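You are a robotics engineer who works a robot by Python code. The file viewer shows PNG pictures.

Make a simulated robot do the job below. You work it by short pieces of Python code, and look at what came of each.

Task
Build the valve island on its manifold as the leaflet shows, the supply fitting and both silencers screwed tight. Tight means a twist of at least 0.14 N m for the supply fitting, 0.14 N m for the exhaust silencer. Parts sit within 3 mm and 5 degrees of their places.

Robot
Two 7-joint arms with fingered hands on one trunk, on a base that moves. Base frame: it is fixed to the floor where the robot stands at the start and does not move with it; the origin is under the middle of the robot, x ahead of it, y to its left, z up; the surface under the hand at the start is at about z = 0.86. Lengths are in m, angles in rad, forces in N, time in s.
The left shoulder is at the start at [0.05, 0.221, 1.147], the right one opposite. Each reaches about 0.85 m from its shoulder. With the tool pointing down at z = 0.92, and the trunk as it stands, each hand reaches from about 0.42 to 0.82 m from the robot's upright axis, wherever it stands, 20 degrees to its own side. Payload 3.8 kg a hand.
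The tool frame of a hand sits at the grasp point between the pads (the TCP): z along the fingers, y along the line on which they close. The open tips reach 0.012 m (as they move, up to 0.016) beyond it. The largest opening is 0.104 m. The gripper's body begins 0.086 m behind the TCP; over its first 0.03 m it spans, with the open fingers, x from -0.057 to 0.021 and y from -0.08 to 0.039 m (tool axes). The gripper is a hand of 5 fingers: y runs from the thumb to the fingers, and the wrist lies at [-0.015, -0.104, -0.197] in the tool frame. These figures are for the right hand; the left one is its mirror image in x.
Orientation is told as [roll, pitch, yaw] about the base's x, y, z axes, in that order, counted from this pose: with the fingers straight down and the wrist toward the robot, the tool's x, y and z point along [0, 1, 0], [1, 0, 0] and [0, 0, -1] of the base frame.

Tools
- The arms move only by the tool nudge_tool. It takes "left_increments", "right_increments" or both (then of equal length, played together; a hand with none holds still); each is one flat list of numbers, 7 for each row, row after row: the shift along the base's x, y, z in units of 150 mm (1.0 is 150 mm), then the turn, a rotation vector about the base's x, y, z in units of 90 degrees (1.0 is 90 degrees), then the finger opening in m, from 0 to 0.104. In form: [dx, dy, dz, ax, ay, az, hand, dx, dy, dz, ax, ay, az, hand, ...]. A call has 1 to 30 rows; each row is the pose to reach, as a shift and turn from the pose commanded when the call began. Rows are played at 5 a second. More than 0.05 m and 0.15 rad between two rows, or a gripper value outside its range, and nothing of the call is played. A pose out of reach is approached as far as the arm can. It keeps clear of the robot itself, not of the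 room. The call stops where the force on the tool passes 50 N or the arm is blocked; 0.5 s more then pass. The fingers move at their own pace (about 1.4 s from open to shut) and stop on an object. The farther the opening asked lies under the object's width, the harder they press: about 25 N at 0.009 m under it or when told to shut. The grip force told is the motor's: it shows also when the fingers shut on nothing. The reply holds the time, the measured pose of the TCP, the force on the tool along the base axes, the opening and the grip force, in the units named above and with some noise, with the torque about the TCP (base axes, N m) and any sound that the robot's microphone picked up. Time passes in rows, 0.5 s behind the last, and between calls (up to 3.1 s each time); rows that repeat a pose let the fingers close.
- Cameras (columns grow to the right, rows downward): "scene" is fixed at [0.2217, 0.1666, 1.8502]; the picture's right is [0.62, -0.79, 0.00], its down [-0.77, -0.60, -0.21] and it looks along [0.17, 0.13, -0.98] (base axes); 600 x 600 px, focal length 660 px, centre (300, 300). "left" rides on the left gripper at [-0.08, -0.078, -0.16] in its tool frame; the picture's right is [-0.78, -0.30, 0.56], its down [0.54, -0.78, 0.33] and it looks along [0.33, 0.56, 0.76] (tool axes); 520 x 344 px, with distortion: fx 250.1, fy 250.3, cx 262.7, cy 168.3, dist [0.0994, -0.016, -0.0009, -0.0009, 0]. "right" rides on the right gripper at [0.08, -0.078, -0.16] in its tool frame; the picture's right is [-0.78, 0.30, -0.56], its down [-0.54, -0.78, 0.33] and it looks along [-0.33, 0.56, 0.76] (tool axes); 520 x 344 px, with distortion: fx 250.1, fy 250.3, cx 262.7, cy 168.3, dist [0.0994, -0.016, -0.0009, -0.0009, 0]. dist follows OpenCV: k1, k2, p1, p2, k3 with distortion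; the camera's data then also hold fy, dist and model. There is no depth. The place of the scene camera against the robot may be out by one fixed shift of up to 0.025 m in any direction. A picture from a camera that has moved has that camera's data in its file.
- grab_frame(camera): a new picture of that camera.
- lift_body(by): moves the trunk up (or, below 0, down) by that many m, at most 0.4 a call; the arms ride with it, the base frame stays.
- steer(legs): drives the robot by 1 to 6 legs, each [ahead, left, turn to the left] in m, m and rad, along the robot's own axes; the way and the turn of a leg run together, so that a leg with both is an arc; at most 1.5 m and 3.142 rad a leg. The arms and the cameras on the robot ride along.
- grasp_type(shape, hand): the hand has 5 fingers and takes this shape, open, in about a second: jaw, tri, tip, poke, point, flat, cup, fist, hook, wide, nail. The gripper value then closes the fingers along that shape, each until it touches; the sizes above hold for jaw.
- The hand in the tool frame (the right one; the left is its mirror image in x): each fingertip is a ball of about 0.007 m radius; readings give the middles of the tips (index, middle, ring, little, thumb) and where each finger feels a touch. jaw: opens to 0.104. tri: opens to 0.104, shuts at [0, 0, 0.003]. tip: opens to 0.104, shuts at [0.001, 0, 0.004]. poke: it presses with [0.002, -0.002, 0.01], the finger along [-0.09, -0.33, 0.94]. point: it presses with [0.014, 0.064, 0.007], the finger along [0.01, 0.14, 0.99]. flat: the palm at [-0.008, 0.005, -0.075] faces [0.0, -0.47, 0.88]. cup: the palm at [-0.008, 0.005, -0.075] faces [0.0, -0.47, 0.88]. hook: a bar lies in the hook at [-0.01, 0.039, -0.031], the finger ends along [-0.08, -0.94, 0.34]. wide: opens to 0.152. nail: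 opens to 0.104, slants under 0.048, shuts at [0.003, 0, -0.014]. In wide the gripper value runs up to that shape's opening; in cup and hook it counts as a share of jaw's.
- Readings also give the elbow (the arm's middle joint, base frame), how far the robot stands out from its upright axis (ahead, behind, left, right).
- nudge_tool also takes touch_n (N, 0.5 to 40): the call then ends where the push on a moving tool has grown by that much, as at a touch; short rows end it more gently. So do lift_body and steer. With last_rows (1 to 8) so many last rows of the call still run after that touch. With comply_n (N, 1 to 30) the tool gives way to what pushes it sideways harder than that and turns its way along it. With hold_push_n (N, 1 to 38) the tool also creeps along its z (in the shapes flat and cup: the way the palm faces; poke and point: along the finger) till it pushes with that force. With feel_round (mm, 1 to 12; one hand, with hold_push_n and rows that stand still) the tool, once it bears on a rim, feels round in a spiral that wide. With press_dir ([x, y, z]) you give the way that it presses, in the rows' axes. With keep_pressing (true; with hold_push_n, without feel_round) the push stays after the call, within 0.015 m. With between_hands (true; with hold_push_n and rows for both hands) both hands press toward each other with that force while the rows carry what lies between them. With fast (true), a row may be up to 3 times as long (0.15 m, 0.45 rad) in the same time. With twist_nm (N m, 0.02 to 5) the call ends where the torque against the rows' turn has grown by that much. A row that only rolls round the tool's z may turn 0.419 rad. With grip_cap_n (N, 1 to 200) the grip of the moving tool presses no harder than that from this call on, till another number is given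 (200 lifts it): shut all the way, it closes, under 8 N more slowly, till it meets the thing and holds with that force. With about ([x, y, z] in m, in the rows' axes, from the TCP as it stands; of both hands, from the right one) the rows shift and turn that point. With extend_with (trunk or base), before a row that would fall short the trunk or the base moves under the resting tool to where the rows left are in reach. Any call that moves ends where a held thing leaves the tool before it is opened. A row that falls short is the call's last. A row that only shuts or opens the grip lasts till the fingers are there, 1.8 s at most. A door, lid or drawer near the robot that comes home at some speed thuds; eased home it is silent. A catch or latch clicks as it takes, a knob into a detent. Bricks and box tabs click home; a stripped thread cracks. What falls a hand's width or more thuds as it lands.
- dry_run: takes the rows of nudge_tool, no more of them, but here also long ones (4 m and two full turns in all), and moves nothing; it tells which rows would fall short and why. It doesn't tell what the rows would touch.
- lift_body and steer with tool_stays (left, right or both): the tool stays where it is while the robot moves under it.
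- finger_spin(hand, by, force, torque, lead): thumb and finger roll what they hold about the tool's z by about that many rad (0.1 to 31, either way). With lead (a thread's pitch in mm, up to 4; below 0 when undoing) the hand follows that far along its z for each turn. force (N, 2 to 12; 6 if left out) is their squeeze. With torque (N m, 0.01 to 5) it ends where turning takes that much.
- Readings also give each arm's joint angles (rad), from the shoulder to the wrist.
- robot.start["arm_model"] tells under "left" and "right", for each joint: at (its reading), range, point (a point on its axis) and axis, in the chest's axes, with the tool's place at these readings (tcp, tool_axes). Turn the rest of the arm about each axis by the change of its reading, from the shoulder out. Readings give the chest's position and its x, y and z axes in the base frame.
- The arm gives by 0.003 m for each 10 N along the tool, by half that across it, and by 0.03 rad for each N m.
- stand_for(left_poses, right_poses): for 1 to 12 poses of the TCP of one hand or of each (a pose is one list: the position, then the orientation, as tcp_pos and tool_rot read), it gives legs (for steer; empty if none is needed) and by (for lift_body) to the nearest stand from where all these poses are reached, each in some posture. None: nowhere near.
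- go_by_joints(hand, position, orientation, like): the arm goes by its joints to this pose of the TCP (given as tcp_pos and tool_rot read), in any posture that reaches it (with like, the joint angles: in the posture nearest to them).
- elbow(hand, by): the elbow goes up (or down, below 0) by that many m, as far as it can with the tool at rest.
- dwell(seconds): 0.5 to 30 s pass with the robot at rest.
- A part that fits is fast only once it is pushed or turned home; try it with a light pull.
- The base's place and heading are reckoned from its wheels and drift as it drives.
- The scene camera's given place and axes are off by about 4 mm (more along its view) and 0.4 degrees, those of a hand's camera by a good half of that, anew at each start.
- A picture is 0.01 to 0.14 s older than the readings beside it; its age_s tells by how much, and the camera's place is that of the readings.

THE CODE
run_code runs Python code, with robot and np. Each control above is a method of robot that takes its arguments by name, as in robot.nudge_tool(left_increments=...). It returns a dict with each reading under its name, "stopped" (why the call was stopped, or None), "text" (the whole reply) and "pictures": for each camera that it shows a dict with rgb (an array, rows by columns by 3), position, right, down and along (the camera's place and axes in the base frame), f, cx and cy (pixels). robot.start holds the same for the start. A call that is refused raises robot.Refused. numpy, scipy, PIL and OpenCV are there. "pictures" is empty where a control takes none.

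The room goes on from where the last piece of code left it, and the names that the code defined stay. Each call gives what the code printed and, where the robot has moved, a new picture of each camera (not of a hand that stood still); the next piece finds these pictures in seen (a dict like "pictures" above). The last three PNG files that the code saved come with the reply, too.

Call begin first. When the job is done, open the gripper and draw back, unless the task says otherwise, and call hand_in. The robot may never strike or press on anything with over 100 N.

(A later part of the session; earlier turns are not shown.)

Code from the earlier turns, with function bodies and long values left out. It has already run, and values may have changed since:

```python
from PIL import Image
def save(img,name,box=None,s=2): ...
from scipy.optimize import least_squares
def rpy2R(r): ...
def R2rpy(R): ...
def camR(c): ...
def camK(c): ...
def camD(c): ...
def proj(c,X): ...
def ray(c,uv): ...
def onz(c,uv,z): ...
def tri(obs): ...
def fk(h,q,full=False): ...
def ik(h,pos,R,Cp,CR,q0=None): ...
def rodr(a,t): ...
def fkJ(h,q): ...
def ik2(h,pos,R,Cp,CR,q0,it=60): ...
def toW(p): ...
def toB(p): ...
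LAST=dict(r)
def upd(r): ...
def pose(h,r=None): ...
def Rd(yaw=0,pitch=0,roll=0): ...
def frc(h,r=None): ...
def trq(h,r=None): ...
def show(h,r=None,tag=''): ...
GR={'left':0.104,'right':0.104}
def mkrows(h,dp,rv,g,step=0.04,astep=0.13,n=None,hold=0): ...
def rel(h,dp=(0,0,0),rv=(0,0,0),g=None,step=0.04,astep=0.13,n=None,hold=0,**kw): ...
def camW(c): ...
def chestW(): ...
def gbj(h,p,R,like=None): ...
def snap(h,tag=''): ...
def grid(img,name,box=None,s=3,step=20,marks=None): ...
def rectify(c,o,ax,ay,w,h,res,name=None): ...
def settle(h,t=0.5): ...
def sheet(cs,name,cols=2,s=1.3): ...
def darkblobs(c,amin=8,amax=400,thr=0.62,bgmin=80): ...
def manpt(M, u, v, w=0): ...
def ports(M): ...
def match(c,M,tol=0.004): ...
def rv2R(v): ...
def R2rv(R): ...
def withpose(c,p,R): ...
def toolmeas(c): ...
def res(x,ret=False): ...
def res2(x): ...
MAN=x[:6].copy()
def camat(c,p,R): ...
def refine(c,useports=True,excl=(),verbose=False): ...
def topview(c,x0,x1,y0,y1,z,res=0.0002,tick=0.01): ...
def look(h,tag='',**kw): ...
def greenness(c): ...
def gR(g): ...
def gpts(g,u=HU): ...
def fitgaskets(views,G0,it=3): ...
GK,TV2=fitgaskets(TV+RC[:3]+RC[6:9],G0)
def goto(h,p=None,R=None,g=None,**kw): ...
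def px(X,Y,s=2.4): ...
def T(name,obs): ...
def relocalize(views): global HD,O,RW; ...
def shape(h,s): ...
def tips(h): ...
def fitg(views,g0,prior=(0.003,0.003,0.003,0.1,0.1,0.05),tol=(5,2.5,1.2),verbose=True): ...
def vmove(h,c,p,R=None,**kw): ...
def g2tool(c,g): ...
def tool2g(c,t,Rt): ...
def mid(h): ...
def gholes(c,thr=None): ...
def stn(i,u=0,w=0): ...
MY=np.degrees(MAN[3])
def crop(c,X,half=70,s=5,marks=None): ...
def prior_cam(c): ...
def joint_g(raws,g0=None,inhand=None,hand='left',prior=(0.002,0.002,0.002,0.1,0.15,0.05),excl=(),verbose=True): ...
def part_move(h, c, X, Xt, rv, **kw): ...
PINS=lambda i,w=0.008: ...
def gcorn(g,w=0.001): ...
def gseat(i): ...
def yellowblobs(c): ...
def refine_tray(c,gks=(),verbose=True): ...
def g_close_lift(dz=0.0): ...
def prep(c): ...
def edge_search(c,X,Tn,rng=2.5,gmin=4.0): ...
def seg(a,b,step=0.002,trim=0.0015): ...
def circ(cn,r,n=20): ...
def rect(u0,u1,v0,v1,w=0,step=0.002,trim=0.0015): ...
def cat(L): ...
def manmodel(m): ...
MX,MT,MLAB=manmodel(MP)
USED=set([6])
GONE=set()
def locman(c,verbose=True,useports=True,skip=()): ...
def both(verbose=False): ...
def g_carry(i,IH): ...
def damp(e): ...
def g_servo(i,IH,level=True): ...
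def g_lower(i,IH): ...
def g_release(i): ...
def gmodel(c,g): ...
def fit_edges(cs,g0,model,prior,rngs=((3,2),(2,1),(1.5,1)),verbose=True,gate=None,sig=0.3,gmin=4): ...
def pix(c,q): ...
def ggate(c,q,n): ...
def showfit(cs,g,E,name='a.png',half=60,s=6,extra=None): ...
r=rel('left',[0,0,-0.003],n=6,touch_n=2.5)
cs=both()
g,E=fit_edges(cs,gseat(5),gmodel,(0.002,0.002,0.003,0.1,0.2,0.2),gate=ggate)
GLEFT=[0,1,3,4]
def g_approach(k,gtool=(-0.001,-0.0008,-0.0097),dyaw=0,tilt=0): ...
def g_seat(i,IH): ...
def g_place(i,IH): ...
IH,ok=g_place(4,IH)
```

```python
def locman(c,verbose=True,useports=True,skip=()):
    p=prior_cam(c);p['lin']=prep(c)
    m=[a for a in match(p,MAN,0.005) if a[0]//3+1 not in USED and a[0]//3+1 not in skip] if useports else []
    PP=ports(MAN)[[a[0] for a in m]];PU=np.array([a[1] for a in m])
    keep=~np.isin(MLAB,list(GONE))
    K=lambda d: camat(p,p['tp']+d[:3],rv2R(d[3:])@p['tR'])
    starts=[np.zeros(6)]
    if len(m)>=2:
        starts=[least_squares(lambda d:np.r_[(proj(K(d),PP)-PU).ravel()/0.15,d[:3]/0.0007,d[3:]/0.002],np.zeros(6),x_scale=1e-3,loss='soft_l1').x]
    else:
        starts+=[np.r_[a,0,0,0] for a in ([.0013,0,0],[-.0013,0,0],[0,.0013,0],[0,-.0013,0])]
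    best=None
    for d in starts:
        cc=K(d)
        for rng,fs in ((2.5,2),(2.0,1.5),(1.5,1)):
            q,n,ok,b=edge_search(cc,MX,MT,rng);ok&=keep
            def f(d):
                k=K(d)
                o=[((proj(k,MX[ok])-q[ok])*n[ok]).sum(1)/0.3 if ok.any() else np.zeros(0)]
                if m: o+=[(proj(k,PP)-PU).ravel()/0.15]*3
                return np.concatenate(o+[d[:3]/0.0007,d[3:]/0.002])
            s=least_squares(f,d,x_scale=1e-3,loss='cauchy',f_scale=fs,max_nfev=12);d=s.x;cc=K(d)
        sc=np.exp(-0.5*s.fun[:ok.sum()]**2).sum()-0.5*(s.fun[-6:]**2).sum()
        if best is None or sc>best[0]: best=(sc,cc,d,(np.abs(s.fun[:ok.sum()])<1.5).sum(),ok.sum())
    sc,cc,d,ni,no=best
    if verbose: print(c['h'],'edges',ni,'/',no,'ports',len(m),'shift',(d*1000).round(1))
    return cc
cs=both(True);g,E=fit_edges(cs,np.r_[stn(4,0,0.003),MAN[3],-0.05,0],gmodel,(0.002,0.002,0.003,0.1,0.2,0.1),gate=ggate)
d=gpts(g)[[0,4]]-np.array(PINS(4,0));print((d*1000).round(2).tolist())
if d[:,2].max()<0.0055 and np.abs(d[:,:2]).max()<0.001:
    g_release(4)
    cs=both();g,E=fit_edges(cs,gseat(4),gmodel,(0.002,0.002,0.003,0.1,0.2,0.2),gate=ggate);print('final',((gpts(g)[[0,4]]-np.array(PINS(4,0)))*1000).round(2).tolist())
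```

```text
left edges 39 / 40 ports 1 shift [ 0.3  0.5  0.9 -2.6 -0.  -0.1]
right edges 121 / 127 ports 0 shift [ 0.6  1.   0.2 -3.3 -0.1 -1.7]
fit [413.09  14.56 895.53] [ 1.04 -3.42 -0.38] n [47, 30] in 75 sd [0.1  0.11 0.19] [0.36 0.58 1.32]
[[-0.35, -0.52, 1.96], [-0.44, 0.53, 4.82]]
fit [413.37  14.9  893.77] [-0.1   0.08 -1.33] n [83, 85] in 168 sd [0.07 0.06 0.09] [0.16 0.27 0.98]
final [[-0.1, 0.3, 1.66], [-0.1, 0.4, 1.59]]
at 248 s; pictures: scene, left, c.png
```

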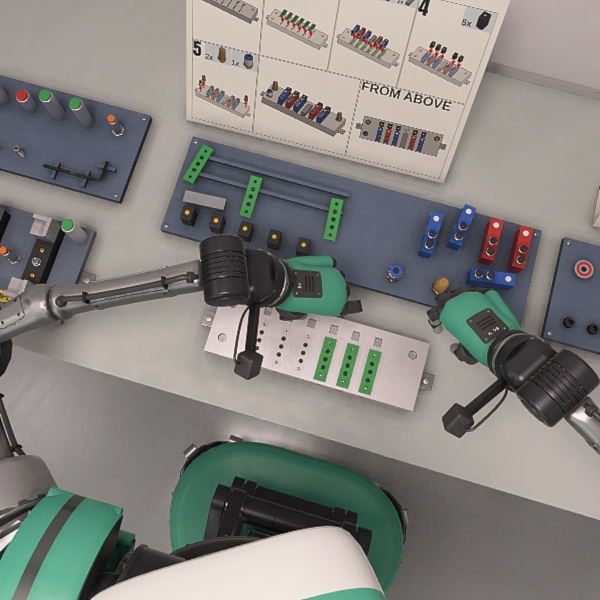

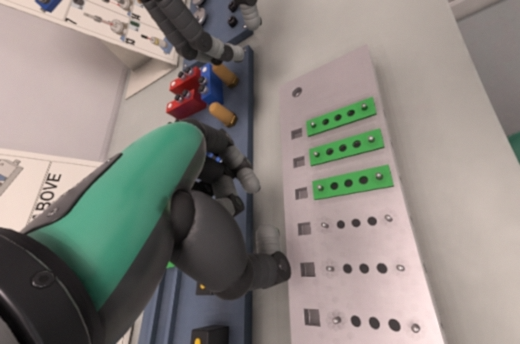

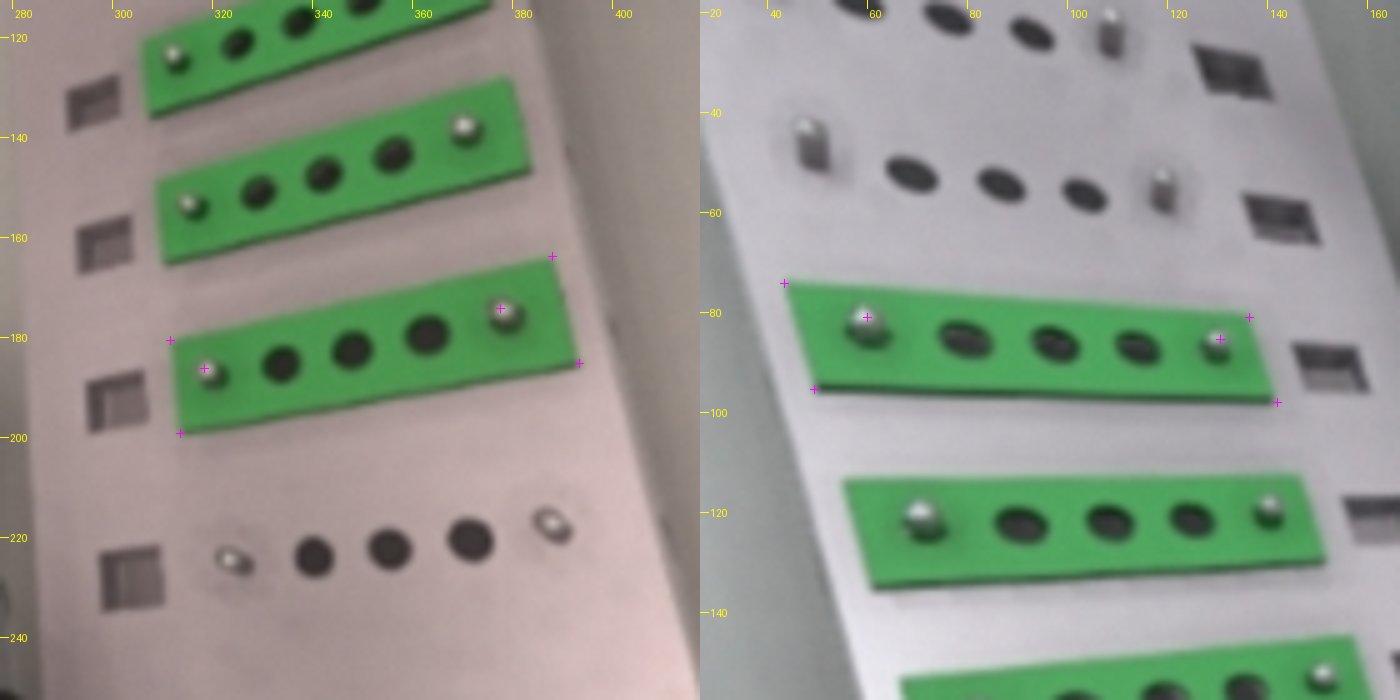

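```python
def match(c,M,tol=0.004):
    b=darkblobs(c)
    if len(b)==0: return []
    X=onz(c,b[:,:2],M[2]);Pp=ports(M);ids=[n for n in range(18) if n//3+1 not in USED]
    cand=[]
    for n in ids:
        if (Pp[n]-c['position'])@c['along']<0.05: continue
        q=proj(c,[Pp[n],Pp[n]+[.001,0,0],Pp[n]+[0,.001,0]]);a=abs(np.linalg.det(q[1:]-q[0]))
        for k in np.nonzero(np.linalg.norm(X-Pp[n],axis=1)<tol)[0]:
            if 24<b[k,2]/a<42: cand.append((n,k,X[k]-Pp[n],b[k,2]/a))
    if not cand: return []
    offs=np.array([k[2] for k in cand]);D=np.linalg.norm(offs[:,None]-offs[None],axis=2)<0.0008
    j=D.sum(1).argmax()
    return [(cand[i][0],b[cand[i][1],:2],cand[i][3]) for i in np.nonzero(D[j])[0]]
ok=g_approach(4,gtool=(-0.001,-0.0008,-0.0097))
if ok: IH=g_close_lift();GLEFT.remove(4)
```

```text
in tool [-3.3 -0.6 11. ]
in tool [-1.5 -0.5 -3.4]
in tool [-1.8 -1.3 -8.9]
in tool [-1.6 -0.2 -9.4]
tray marks 2 rms 0.02 [ 1.   1.  -0.2 -0.2  0.  -0.2]
gasket [623.13  60.53 882.78] [  4.23 -11.28  -0.  ] holes [(0, 0), (0, 1), (0, 2), (0, 3)] rms 0.16 sd [0.12 0.12 0.2 ] [0.28 0.23]
in tool [-1.6 -0.2 -9.4] [0.6248 0.0604 0.8734] [1.361, 0.48, -1.182, 1.161, 1.719, -1.246, -0.974]
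 left p [0.6239 0.0591 0.8737] rpy [ -0.1  -0.1 -86.5] F [-0.1 -0.8  1.1] T [-0.01 -0.01 -0.01] gap 0.0122 gf 5.2 stop: None [('left_touch', [[-0.0003, 0.0076, -0.0082], None, None, None, [0.001, -0.0105, -0.0077]])]
 left p [0.6241 0.0589 0.9063] rpy [ -0.1  -0.1 -86.5] F [-1.4 -0.2 -0.2] T [ 0.    0.01 -0.01] gap 0.0121 gf 5.4 stop: None [('left_touch', [[0.0006, 0.0078, -0.0078], None, None, None, [0.0013, -0.0096, -0.0066]])]
gasket [622.34  60.3  915.2 ] [  5.66 -16.09  -0.09] holes [(0, 0), (0, 1), (0, 3)] rms 0.04 sd [0.23 0.23 0.46] [0.98 1.91]
[-0.0017 -0.0012 -0.0088]
at 257 s; pictures: scene, left, b.png, a.png
```

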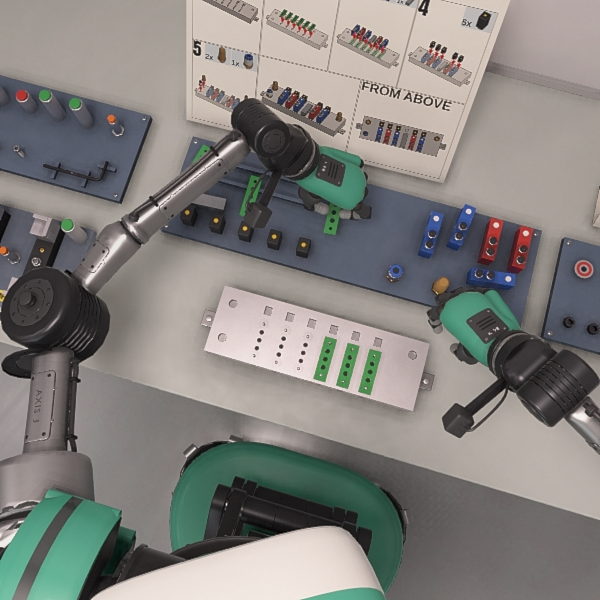

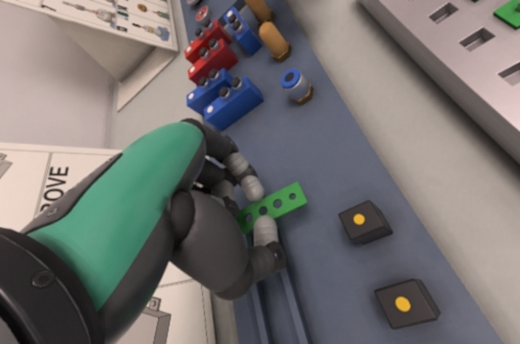

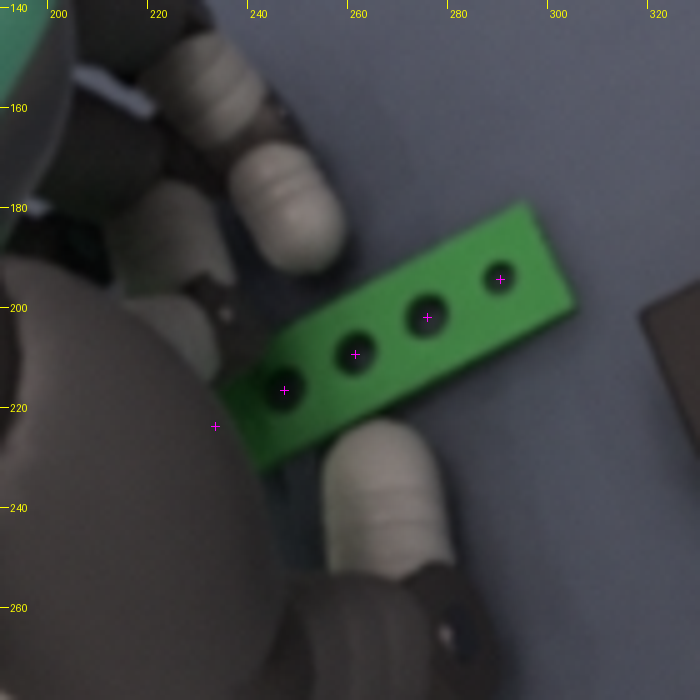

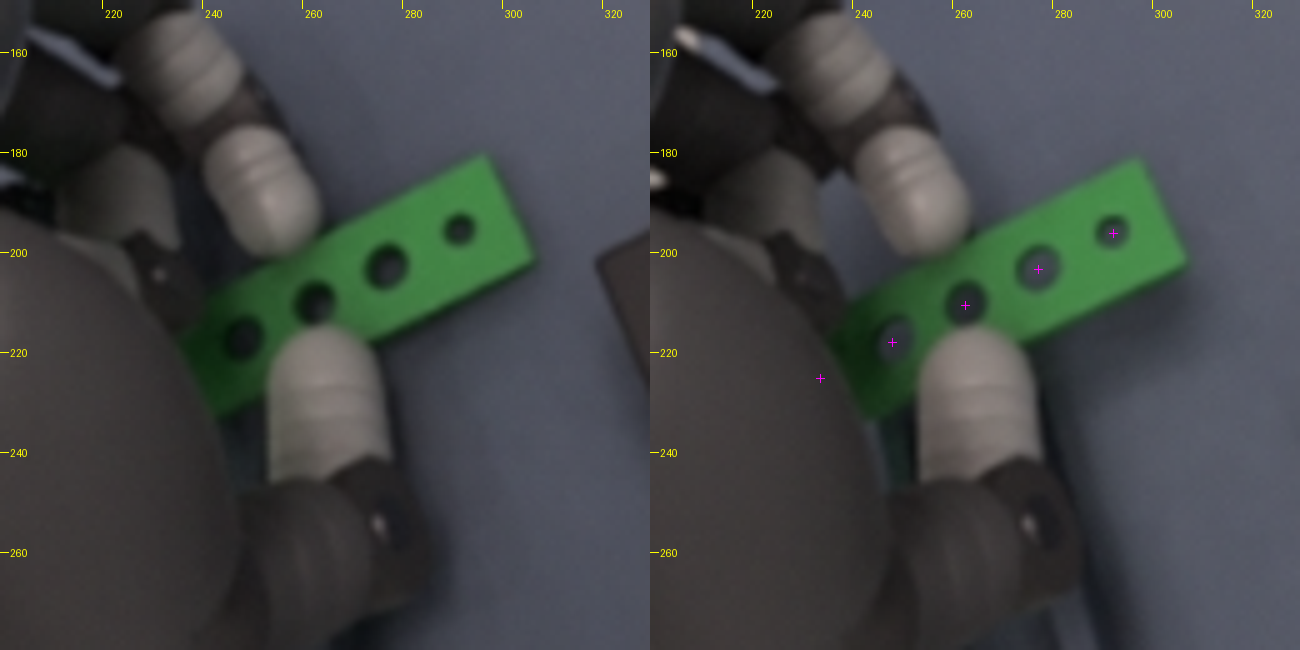

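```python
def g_carry(i,IH):
    p0=pose('left')[0]
    rel('left',[0,0,0.945-p0[2]],step=0.02)
    pit=np.degrees(np.arcsin(-IH[1][2,0]));tl=float(np.clip(pit,7.5,14));print('tilt',pit,tl)
    Rt=rv2R([0,np.radians(tl),0])@Rd(-90+MY-1)
    p=stn(i,0,0.03)-Rt@IH[0]
    goto('left',[p[0],p[1],0.94],Rt,step=0.03,astep=0.1)
    goto('right',stn(i)+[0.065,-0.15,0.07],Rd(45))
    goto('left',p,Rt,step=0.02,hold=2)
IH,ok=g_place(3,IH)
```

```text
tilt 16.12444741367814 14.0
left edges 51 / 55 ports 6 shift [ 0.6  1.  -0.2 -0.6 -0.2  0. ]
right edges 153 / 159 ports 2 shift [-0.1  0.5  1.  -2.6  5.9 -1.1]
gasket [411.07  47.54 923.07] [-0.79 -0.51  0.1 ] holes [(0, 0), (0, 1), (0, 3), (1, 0), (1, 1)] rms 0.13 sd [0.05 0.1  0.23] [0.33 0.72]
  err [  2.53   0.02 -17.43] [ 0.57 -0.51]
  err [-0.51  0.35 -1.71] [-0.03 -3.17]
  err [ 0.27  0.55 -0.49] [-0.1  -3.31]
  err [ 0.36 -0.51  0.01] [ 0.09 -3.61]
  err [ 0.06 -0.41 -0.61] [ 0.14 -3.56]
  err [-0.13 -0.43 -0.28] [ 0.11 -3.46]
  err [-0.2  -0.31  0.17] [-0.35 -3.3 ]
 left p [0.4129 0.0459 0.8948] rpy [-12.5  -0.3 -90.5] F [-0.9  0.2 -0.3] T [-0.01  0.   -0.01] gap 0.012 gf 4.8 stop: stopped in row 4 (left hand): the force on the tool changed by as much as was asked; the commanded pose now lies on the row's line, as far along as the tool got [('left_touch', [[0.0014, 0.0078, -0.0083], None, None, None, [0.0013, -0.01, -0.0066]])]
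fit [414.05  46.88 901.66] [-0.63 -4.15 -0.25] n [54, 51] in 100 sd [0.07 0.11 0.15] [0.28 0.47 1.44]
[[0.51, -0.5, 7.78], [0.38, -0.85, 11.25]]
 left p [0.4135 0.0458 0.8901] rpy [-12.5  -0.3 -90.5] F [-0.8  0.2  0.2] T [-0.01  0.   -0.04] gap 0.012 gf 4.8 stop: None [('left_touch', [[0.001, 0.0086, -0.0076], None, None, None, [0.0014, -0.01, -0.0068]])]
fit [413.48  47.38 898.51] [-0.45 -3.46 -0.29] n [43, 44] in 84 sd [0.09 0.11 0.19] [0.36 0.6  1.3 ]
[[-0.08, -0.07, 4.92], [-0.17, -0.27, 7.82]]
 left p [0.4144 0.0477 0.8857] rpy [-12.5  -0.3 -90.5] F [ 0.1 -0.9  0.7] T [0.   0.   0.03] gap 0.012 gf 4.7 stop: None [('left_touch', [[0.0003, 0.0082, -0.008], None, None, None, [0.0009, -0.0103, -0.0063]])]
fit [414.16  48.07 894.34] [-0.21 -1.35 -0.45] n [44, 33] in 75 sd [0.11 0.11 0.19] [0.34 0.58 1.22]
[[0.56, 0.52, 1.63], [0.55, 0.52, 2.76]]
fit [413.85  48.08 893.73] [-0.23  0.05 -1.26] n [81, 84] in 156 sd [0.07 0.07 0.09] [0.17 0.27 0.97]
final [[0.25, 0.53, 1.61], [0.25, 0.52, 1.57]]
at 276 s; pictures: scene, right, left, a.png, b.png, c.png
```

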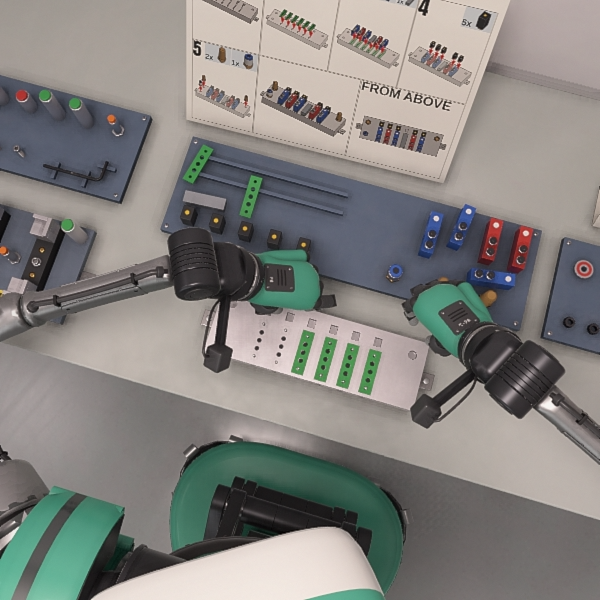

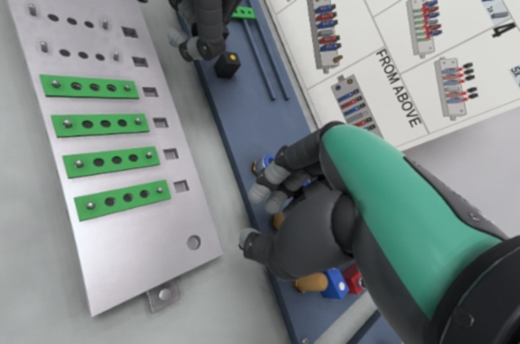

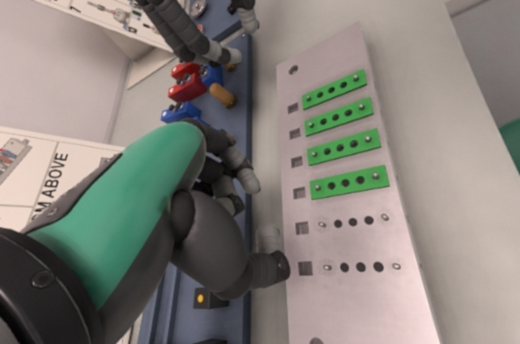

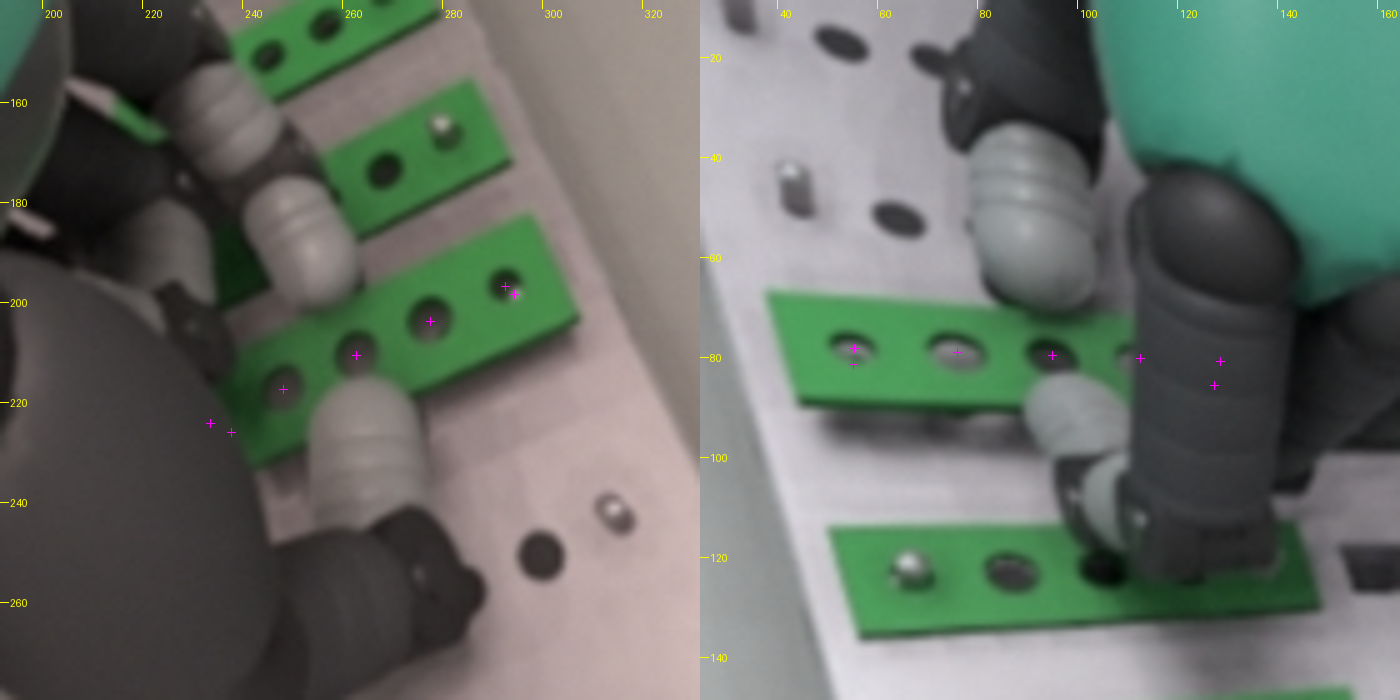

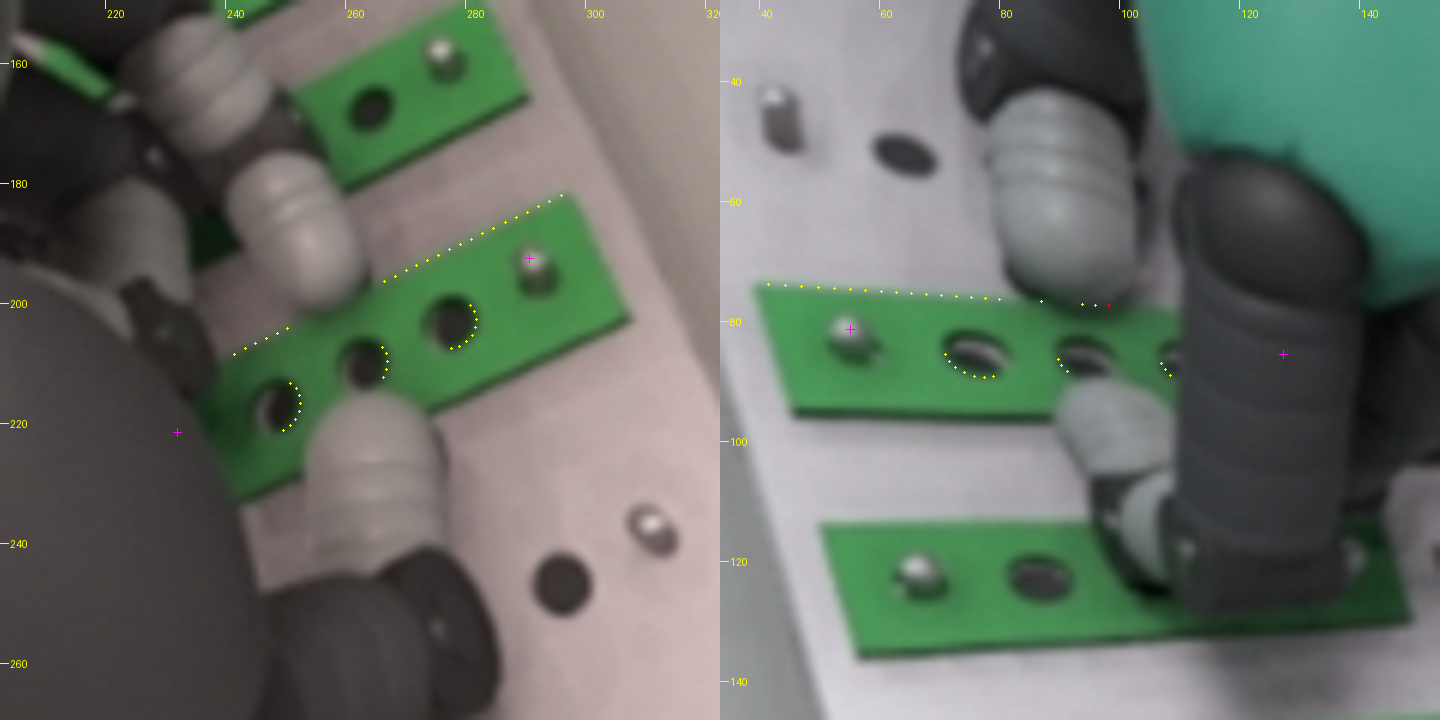

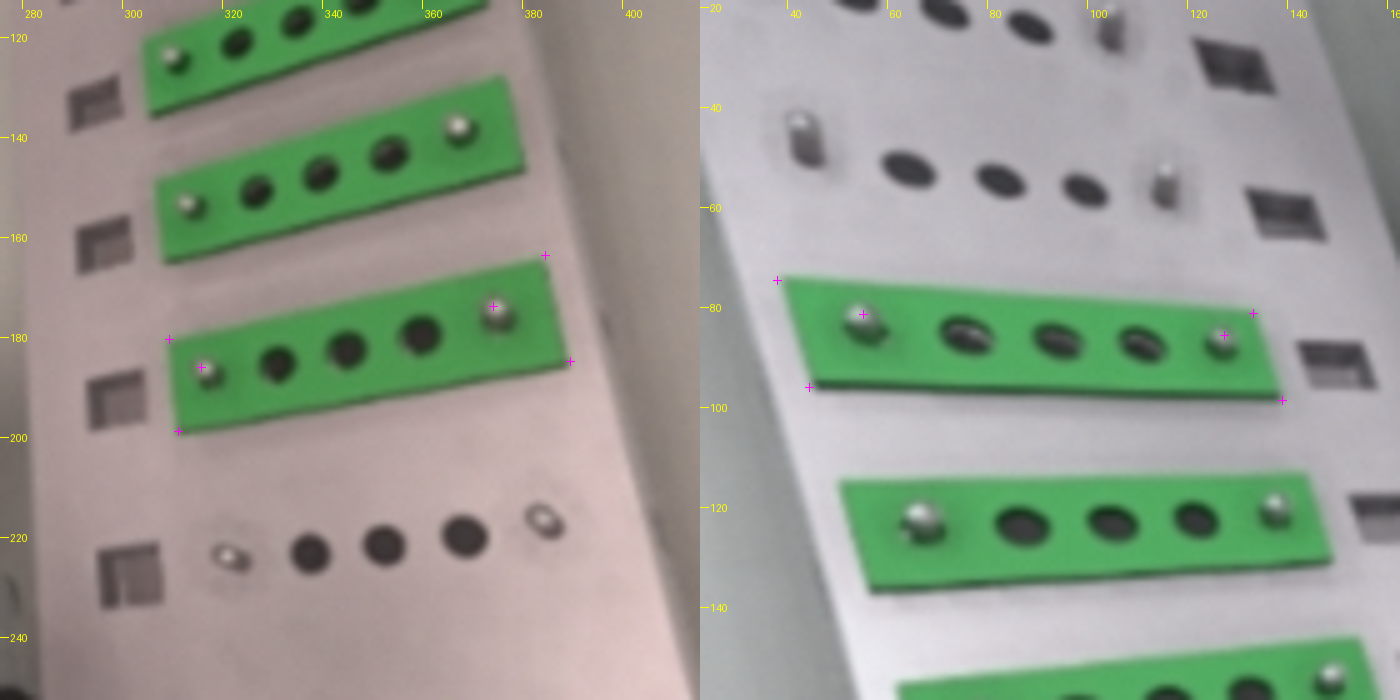

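```python
ok=g_approach(1,gtool=(-0.002,-0.0008,-0.0097))
if ok: IH=g_close_lift();GLEFT.remove(1)
```

```text
in tool [-3.3 -0.1  9.7]
in tool [-2.1 -0.9 -1.7]
in tool [-1.7 -1.4 -9.7]
tray marks 9 rms 0.29 [ 1.1  0.4 -0.6  0.8  0.6  0.1]
gasket [623.89 191.69 882.42] [ -0.96 -10.83   0.  ] holes [(0, 0), (0, 1), (0, 2), (0, 3)] rms 0.10 sd [0.11 0.11 0.2 ] [0.23 0.23]
in tool [-1.7 -1.4 -9.7] [0.6256 0.1902 0.8727] [1.323, 0.663, -1.096, 1.084, 1.815, -1.408, -1.272]
 left p [0.6245 0.1892 0.8737] rpy [  0.2  -0.3 -90.3] F [ 0.4 -0.9  2.6] T [-0.01  0.   -0.03] gap 0.0112 gf 2.5 stop: None [('left_touch', [[-0.0001, 0.0081, -0.0085], None, None, None, [-0.0007, -0.0099, -0.0077]])]
 left p [0.6259 0.1898 0.9047] rpy [  0.2  -0.4 -90.1] F [-0.4 -0.   0.3] T [ 0.05 -0.01 -0.01] gap 0.0113 gf 2.4 stop: None [('left_touch', [[0.0, 0.0073, -0.0081], None, None, None, [-0.0002, -0.01, -0.0078]])]
gasket [623.75 191.45 913.39] [  1.66 -15.46  -0.35] holes [(0, 0), (0, 1), (0, 3)] rms 0.03 sd [0.22 0.24 0.46] [0.89 1.74]
[-0.0019 -0.0013 -0.0087]
at 284 s; pictures: scene, left, b.png, a.png
```

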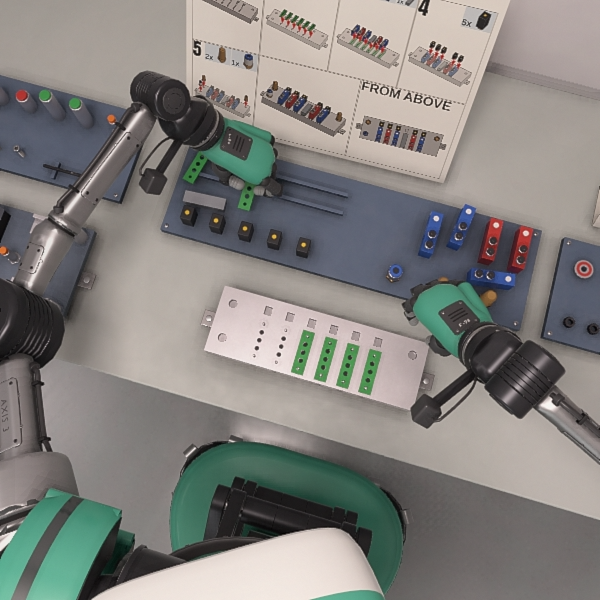

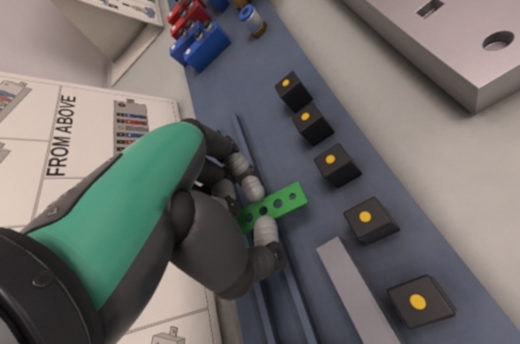

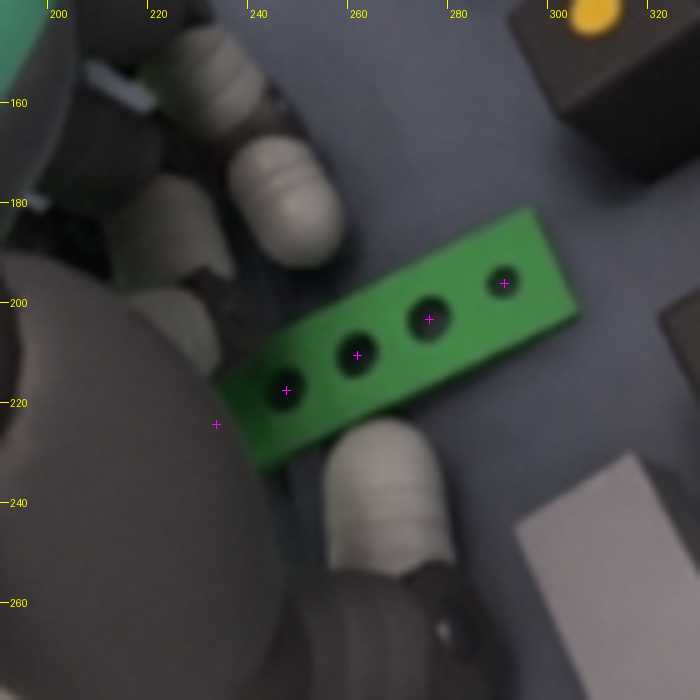

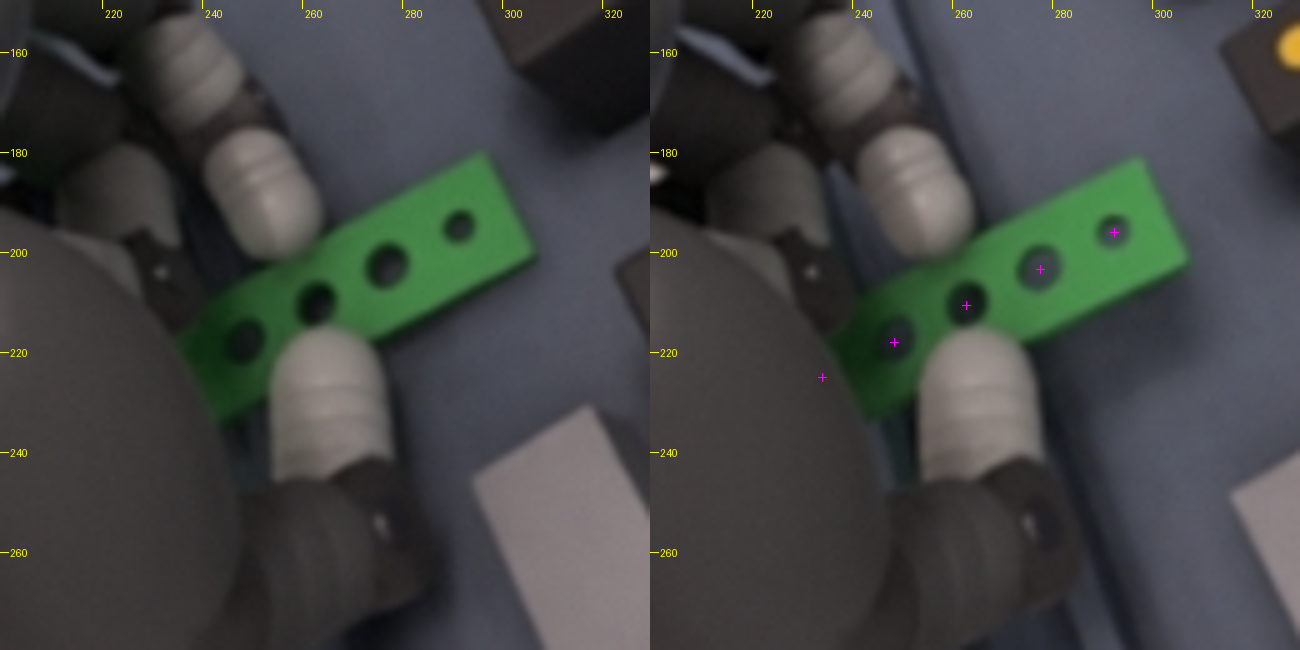

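```python
IH,ok=g_place(2,IH)
import os
for f in ('a.png',): os.remove(f)
```

```text
tilt 15.314225094288275 14.0
left edges 84 / 96 ports 3 shift [ 0.8  0.4  0.6 -0.9  0.4  1. ]
right edges 176 / 184 ports 1 shift [ 0.2  0.1 -0.8 -0.6  5.  -1.4]
gasket [413.25  81.4  922.73] [-1.66 -0.51  0.09] holes [(0, 0), (0, 1), (0, 3), (1, 0), (1, 1)] rms 0.10 sd [0.04 0.11 0.26] [0.33 0.75]
  err [  0.49  -0.84 -17.09] [ 1.44 -0.51]
  err [ 0.87 -1.68 -0.99] [ 0.6  -2.23]
  err [ 0.28 -1.   -0.47] [-0.16 -2.86]
  err [-0.25  0.33 -0.94] [ 0.03 -2.1 ]
 left p [0.4143 0.0779 0.8871] rpy [-12.9   0.1 -89.8] F [-1.1 -0.2  0.6] T [-0.03  0.01 -0.02] gap 0.0114 gf 5.3 stop: None [('left_touch', [[0.0007, 0.0095, -0.0082], None, None, None, [0.0002, -0.0109, -0.0062]])]
fit [414.23  80.15 894.72] [-0.09 -1.66 -1.91] n [45, 32] in 76 sd [0.1  0.09 0.16] [0.3  0.49 1.2 ]
[[0.51, -0.45, 1.88], [0.49, -0.35, 3.27]]
fit [414.16  80.48 893.66] [-0.15  0.05 -0.64] n [79, 80] in 156 sd [0.08 0.07 0.09] [0.16 0.26 1.02]
final [[0.43, -0.1, 1.54], [0.43, -0.05, 1.5]]
at 298 s; pictures: scene, right, left, b.png, c.png
```

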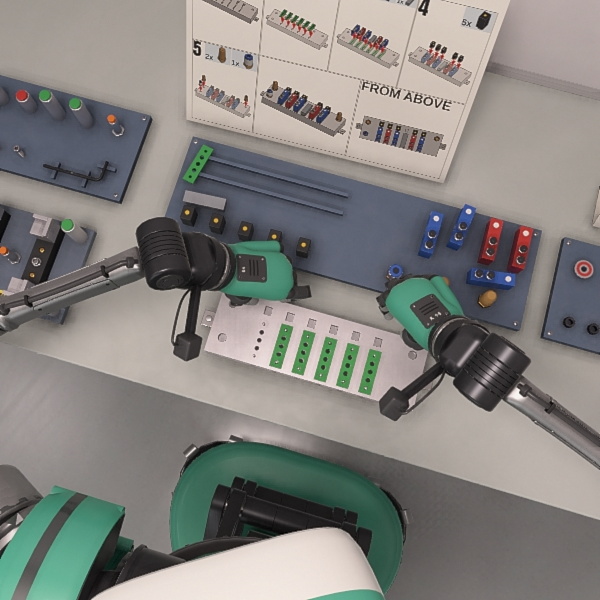

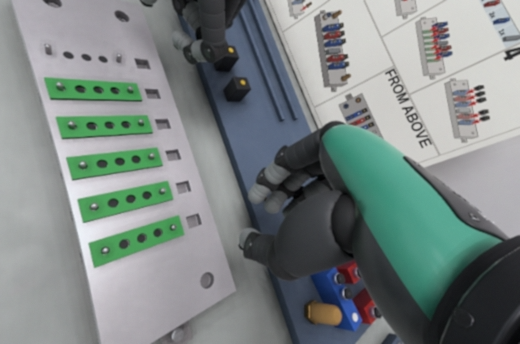

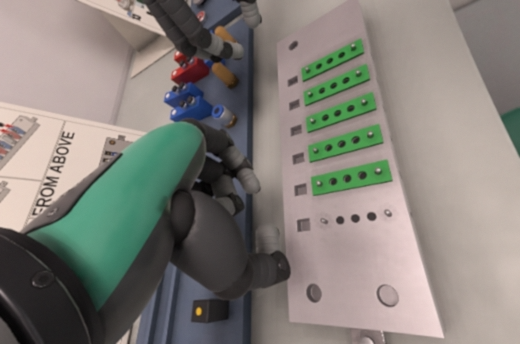

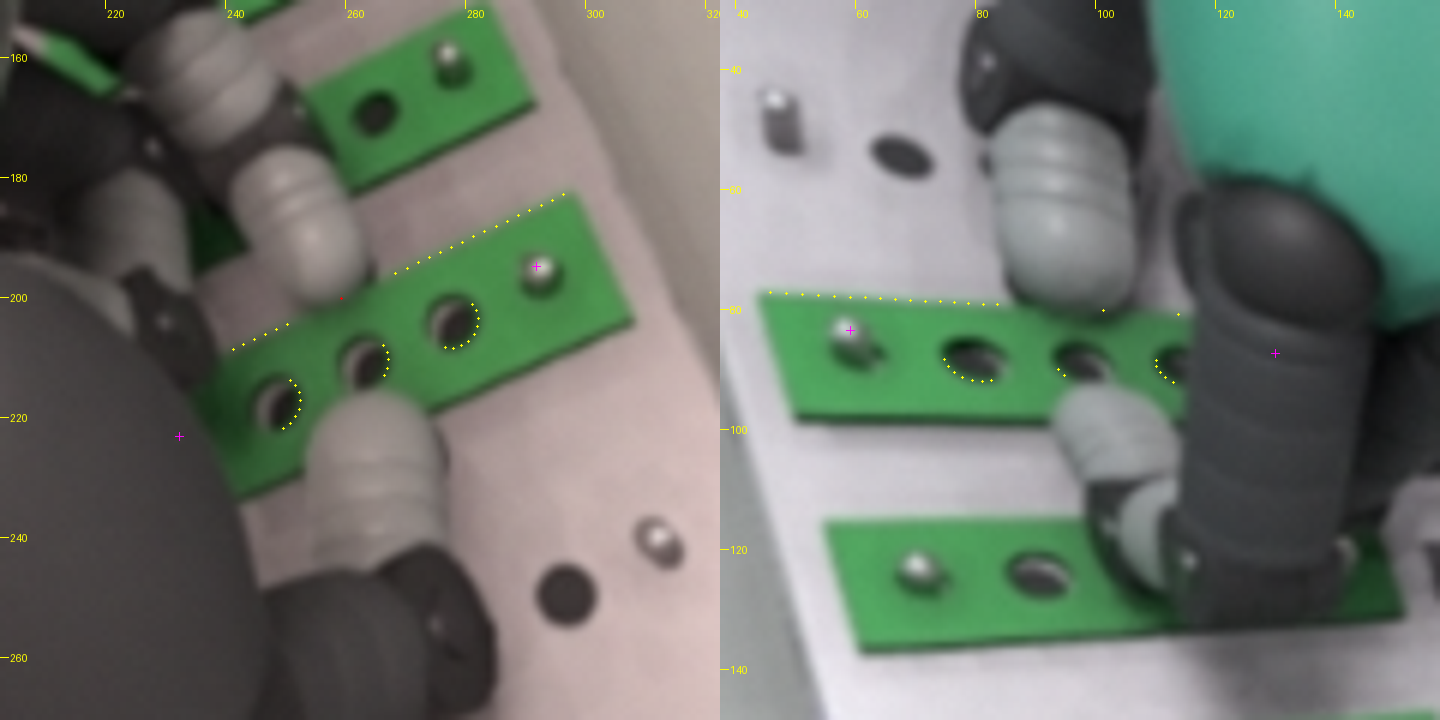

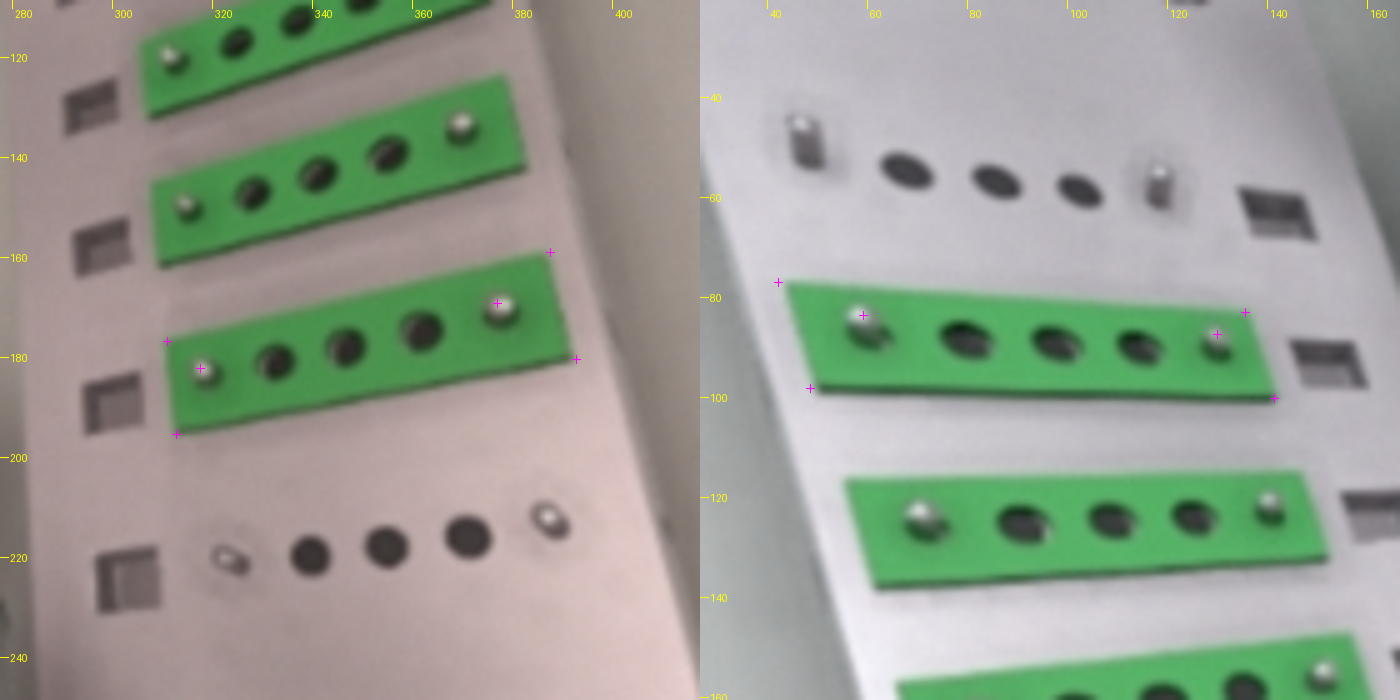

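```python
Cp,CR=chestW();print(Cp)
for dyaw in (0,5,10):
  for tilt in (0,-4):
    g=GK[0];Rt=rv2R(gR([0,0,0,g[3],0,0])[:,1]*np.radians(tilt))@Rd(np.degrees(g[3])-90+dyaw)
    print(dyaw,tilt,[(lambda o:(o[0][3].round(2),round(o[1],4)))(ik2('left',np.array([g[0],g[1],z]),Rt,Cp,CR,[1.45,0.6,-1.12,0.7,1.85,-1.56,-1.5],60)) for z in (0.875,0.94)])
def dry(h,p,R):
    p0,R0_=pose(h);r=robot.dry_run(**{h+'_increments':mkrows(h,np.array(p)-p0,R2rv(R@R0_.T),GR[h],n=10)});print(r['text'])
dry('left',[g[0],g[1],0.875],Rd(-102))
```

```text
[ 0.0486 -0.003   1.1504]
0 0 [(np.float64(0.21), np.float64(0.0035)), (np.float64(0.28), np.float64(0.0))]
0 -4 [(np.float64(0.52), np.float64(0.0)), (np.float64(0.6), np.float64(0.0))]
5 0 [(np.float64(0.42), np.float64(0.0)), (np.float64(0.52), np.float64(0.0))]
5 -4 [(np.float64(0.65), np.float64(0.0)), (np.float64(0.7), np.float64(0.0))]
10 0 [(np.float64(0.58), np.float64(0.0)), (np.float64(0.65), np.float64(0.0))]
10 -4 [(np.float64(0.75), np.float64(0.0)), (np.float64(0.8), np.float64(0.0))]
every row is in reach
left fingertips at the last pose, as now bent (base frame): [[0.456, 0.546, 0.89], [0.463, 0.571, 0.923], [0.478, 0.577, 0.931], [0.488, 0.58, 0.938], [0.449, 0.587, 0.891]]
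at 298 s; pictures: scene
```

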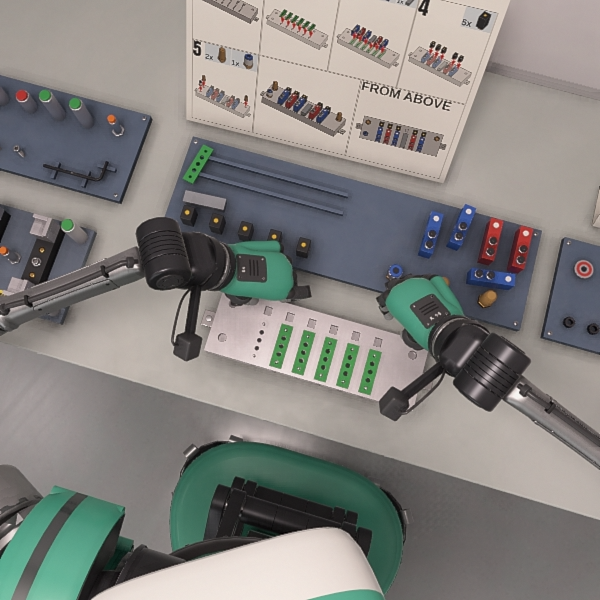

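```python
ok=g_approach(0,gtool=(-0.001,-0.0008,-0.0097),dyaw=2,tilt=-3)
if ok: IH=g_close_lift();GLEFT.remove(0)
```

```text
in tool [-3.4 -4.   9.6]
in tool [-2.7 -0.7 -2.6]
in tool [-1.7  0.2 -9.2]
in tool [-1.5 -1.4 -9.7]
tray marks 8 rms 0.21 [ 1.6 -0.7 -0.8 -2.8 -1.7 -0.9]
gasket [651.41 284.25 884.58] [-12.31  -0.15   0.  ] holes [(0, 0), (0, 1), (0, 2), (0, 3)] rms 0.12 sd [0.12 0.14 0.2 ] [0.27 0.21]
in tool [-1.5 -1.3 -9.6] [0.6532 0.2826 0.8751] [1.452, 0.518, -1.059, 0.524, 1.765, -1.653, -1.789]
 left p [0.651  0.2827 0.8766] rpy [  2.9   0.4 -99.9] F [ 0.4 -0.1  1.2] T [ 0.01  0.03 -0.01] gap 0.0116 gf 4.7 stop: None [('left_touch', [[-0.0003, 0.0078, -0.0082], None, None, None, [0.0011, -0.0088, -0.007]])]
 left p [0.6523 0.2834 0.9096] rpy [  2.9   0.4 -99.9] F [-0.2 -0.5  0.1] T [0. 0. 0.] gap 0.0116 gf 5.1 stop: None [('left_touch', [[0.0003, 0.009, -0.0071], None, None, None, [0.0008, -0.0097, -0.007]])]
gasket [649.52 285.33 918.17] [-12.46  -1.08   0.37] holes [(0, 0), (0, 1), (0, 3)] rms 0.07 sd [0.24 0.31 0.49] [0.36 0.58]
[-0.0016 -0.0018 -0.0086]
at 307 s; pictures: scene, left, b.png, a.png
```

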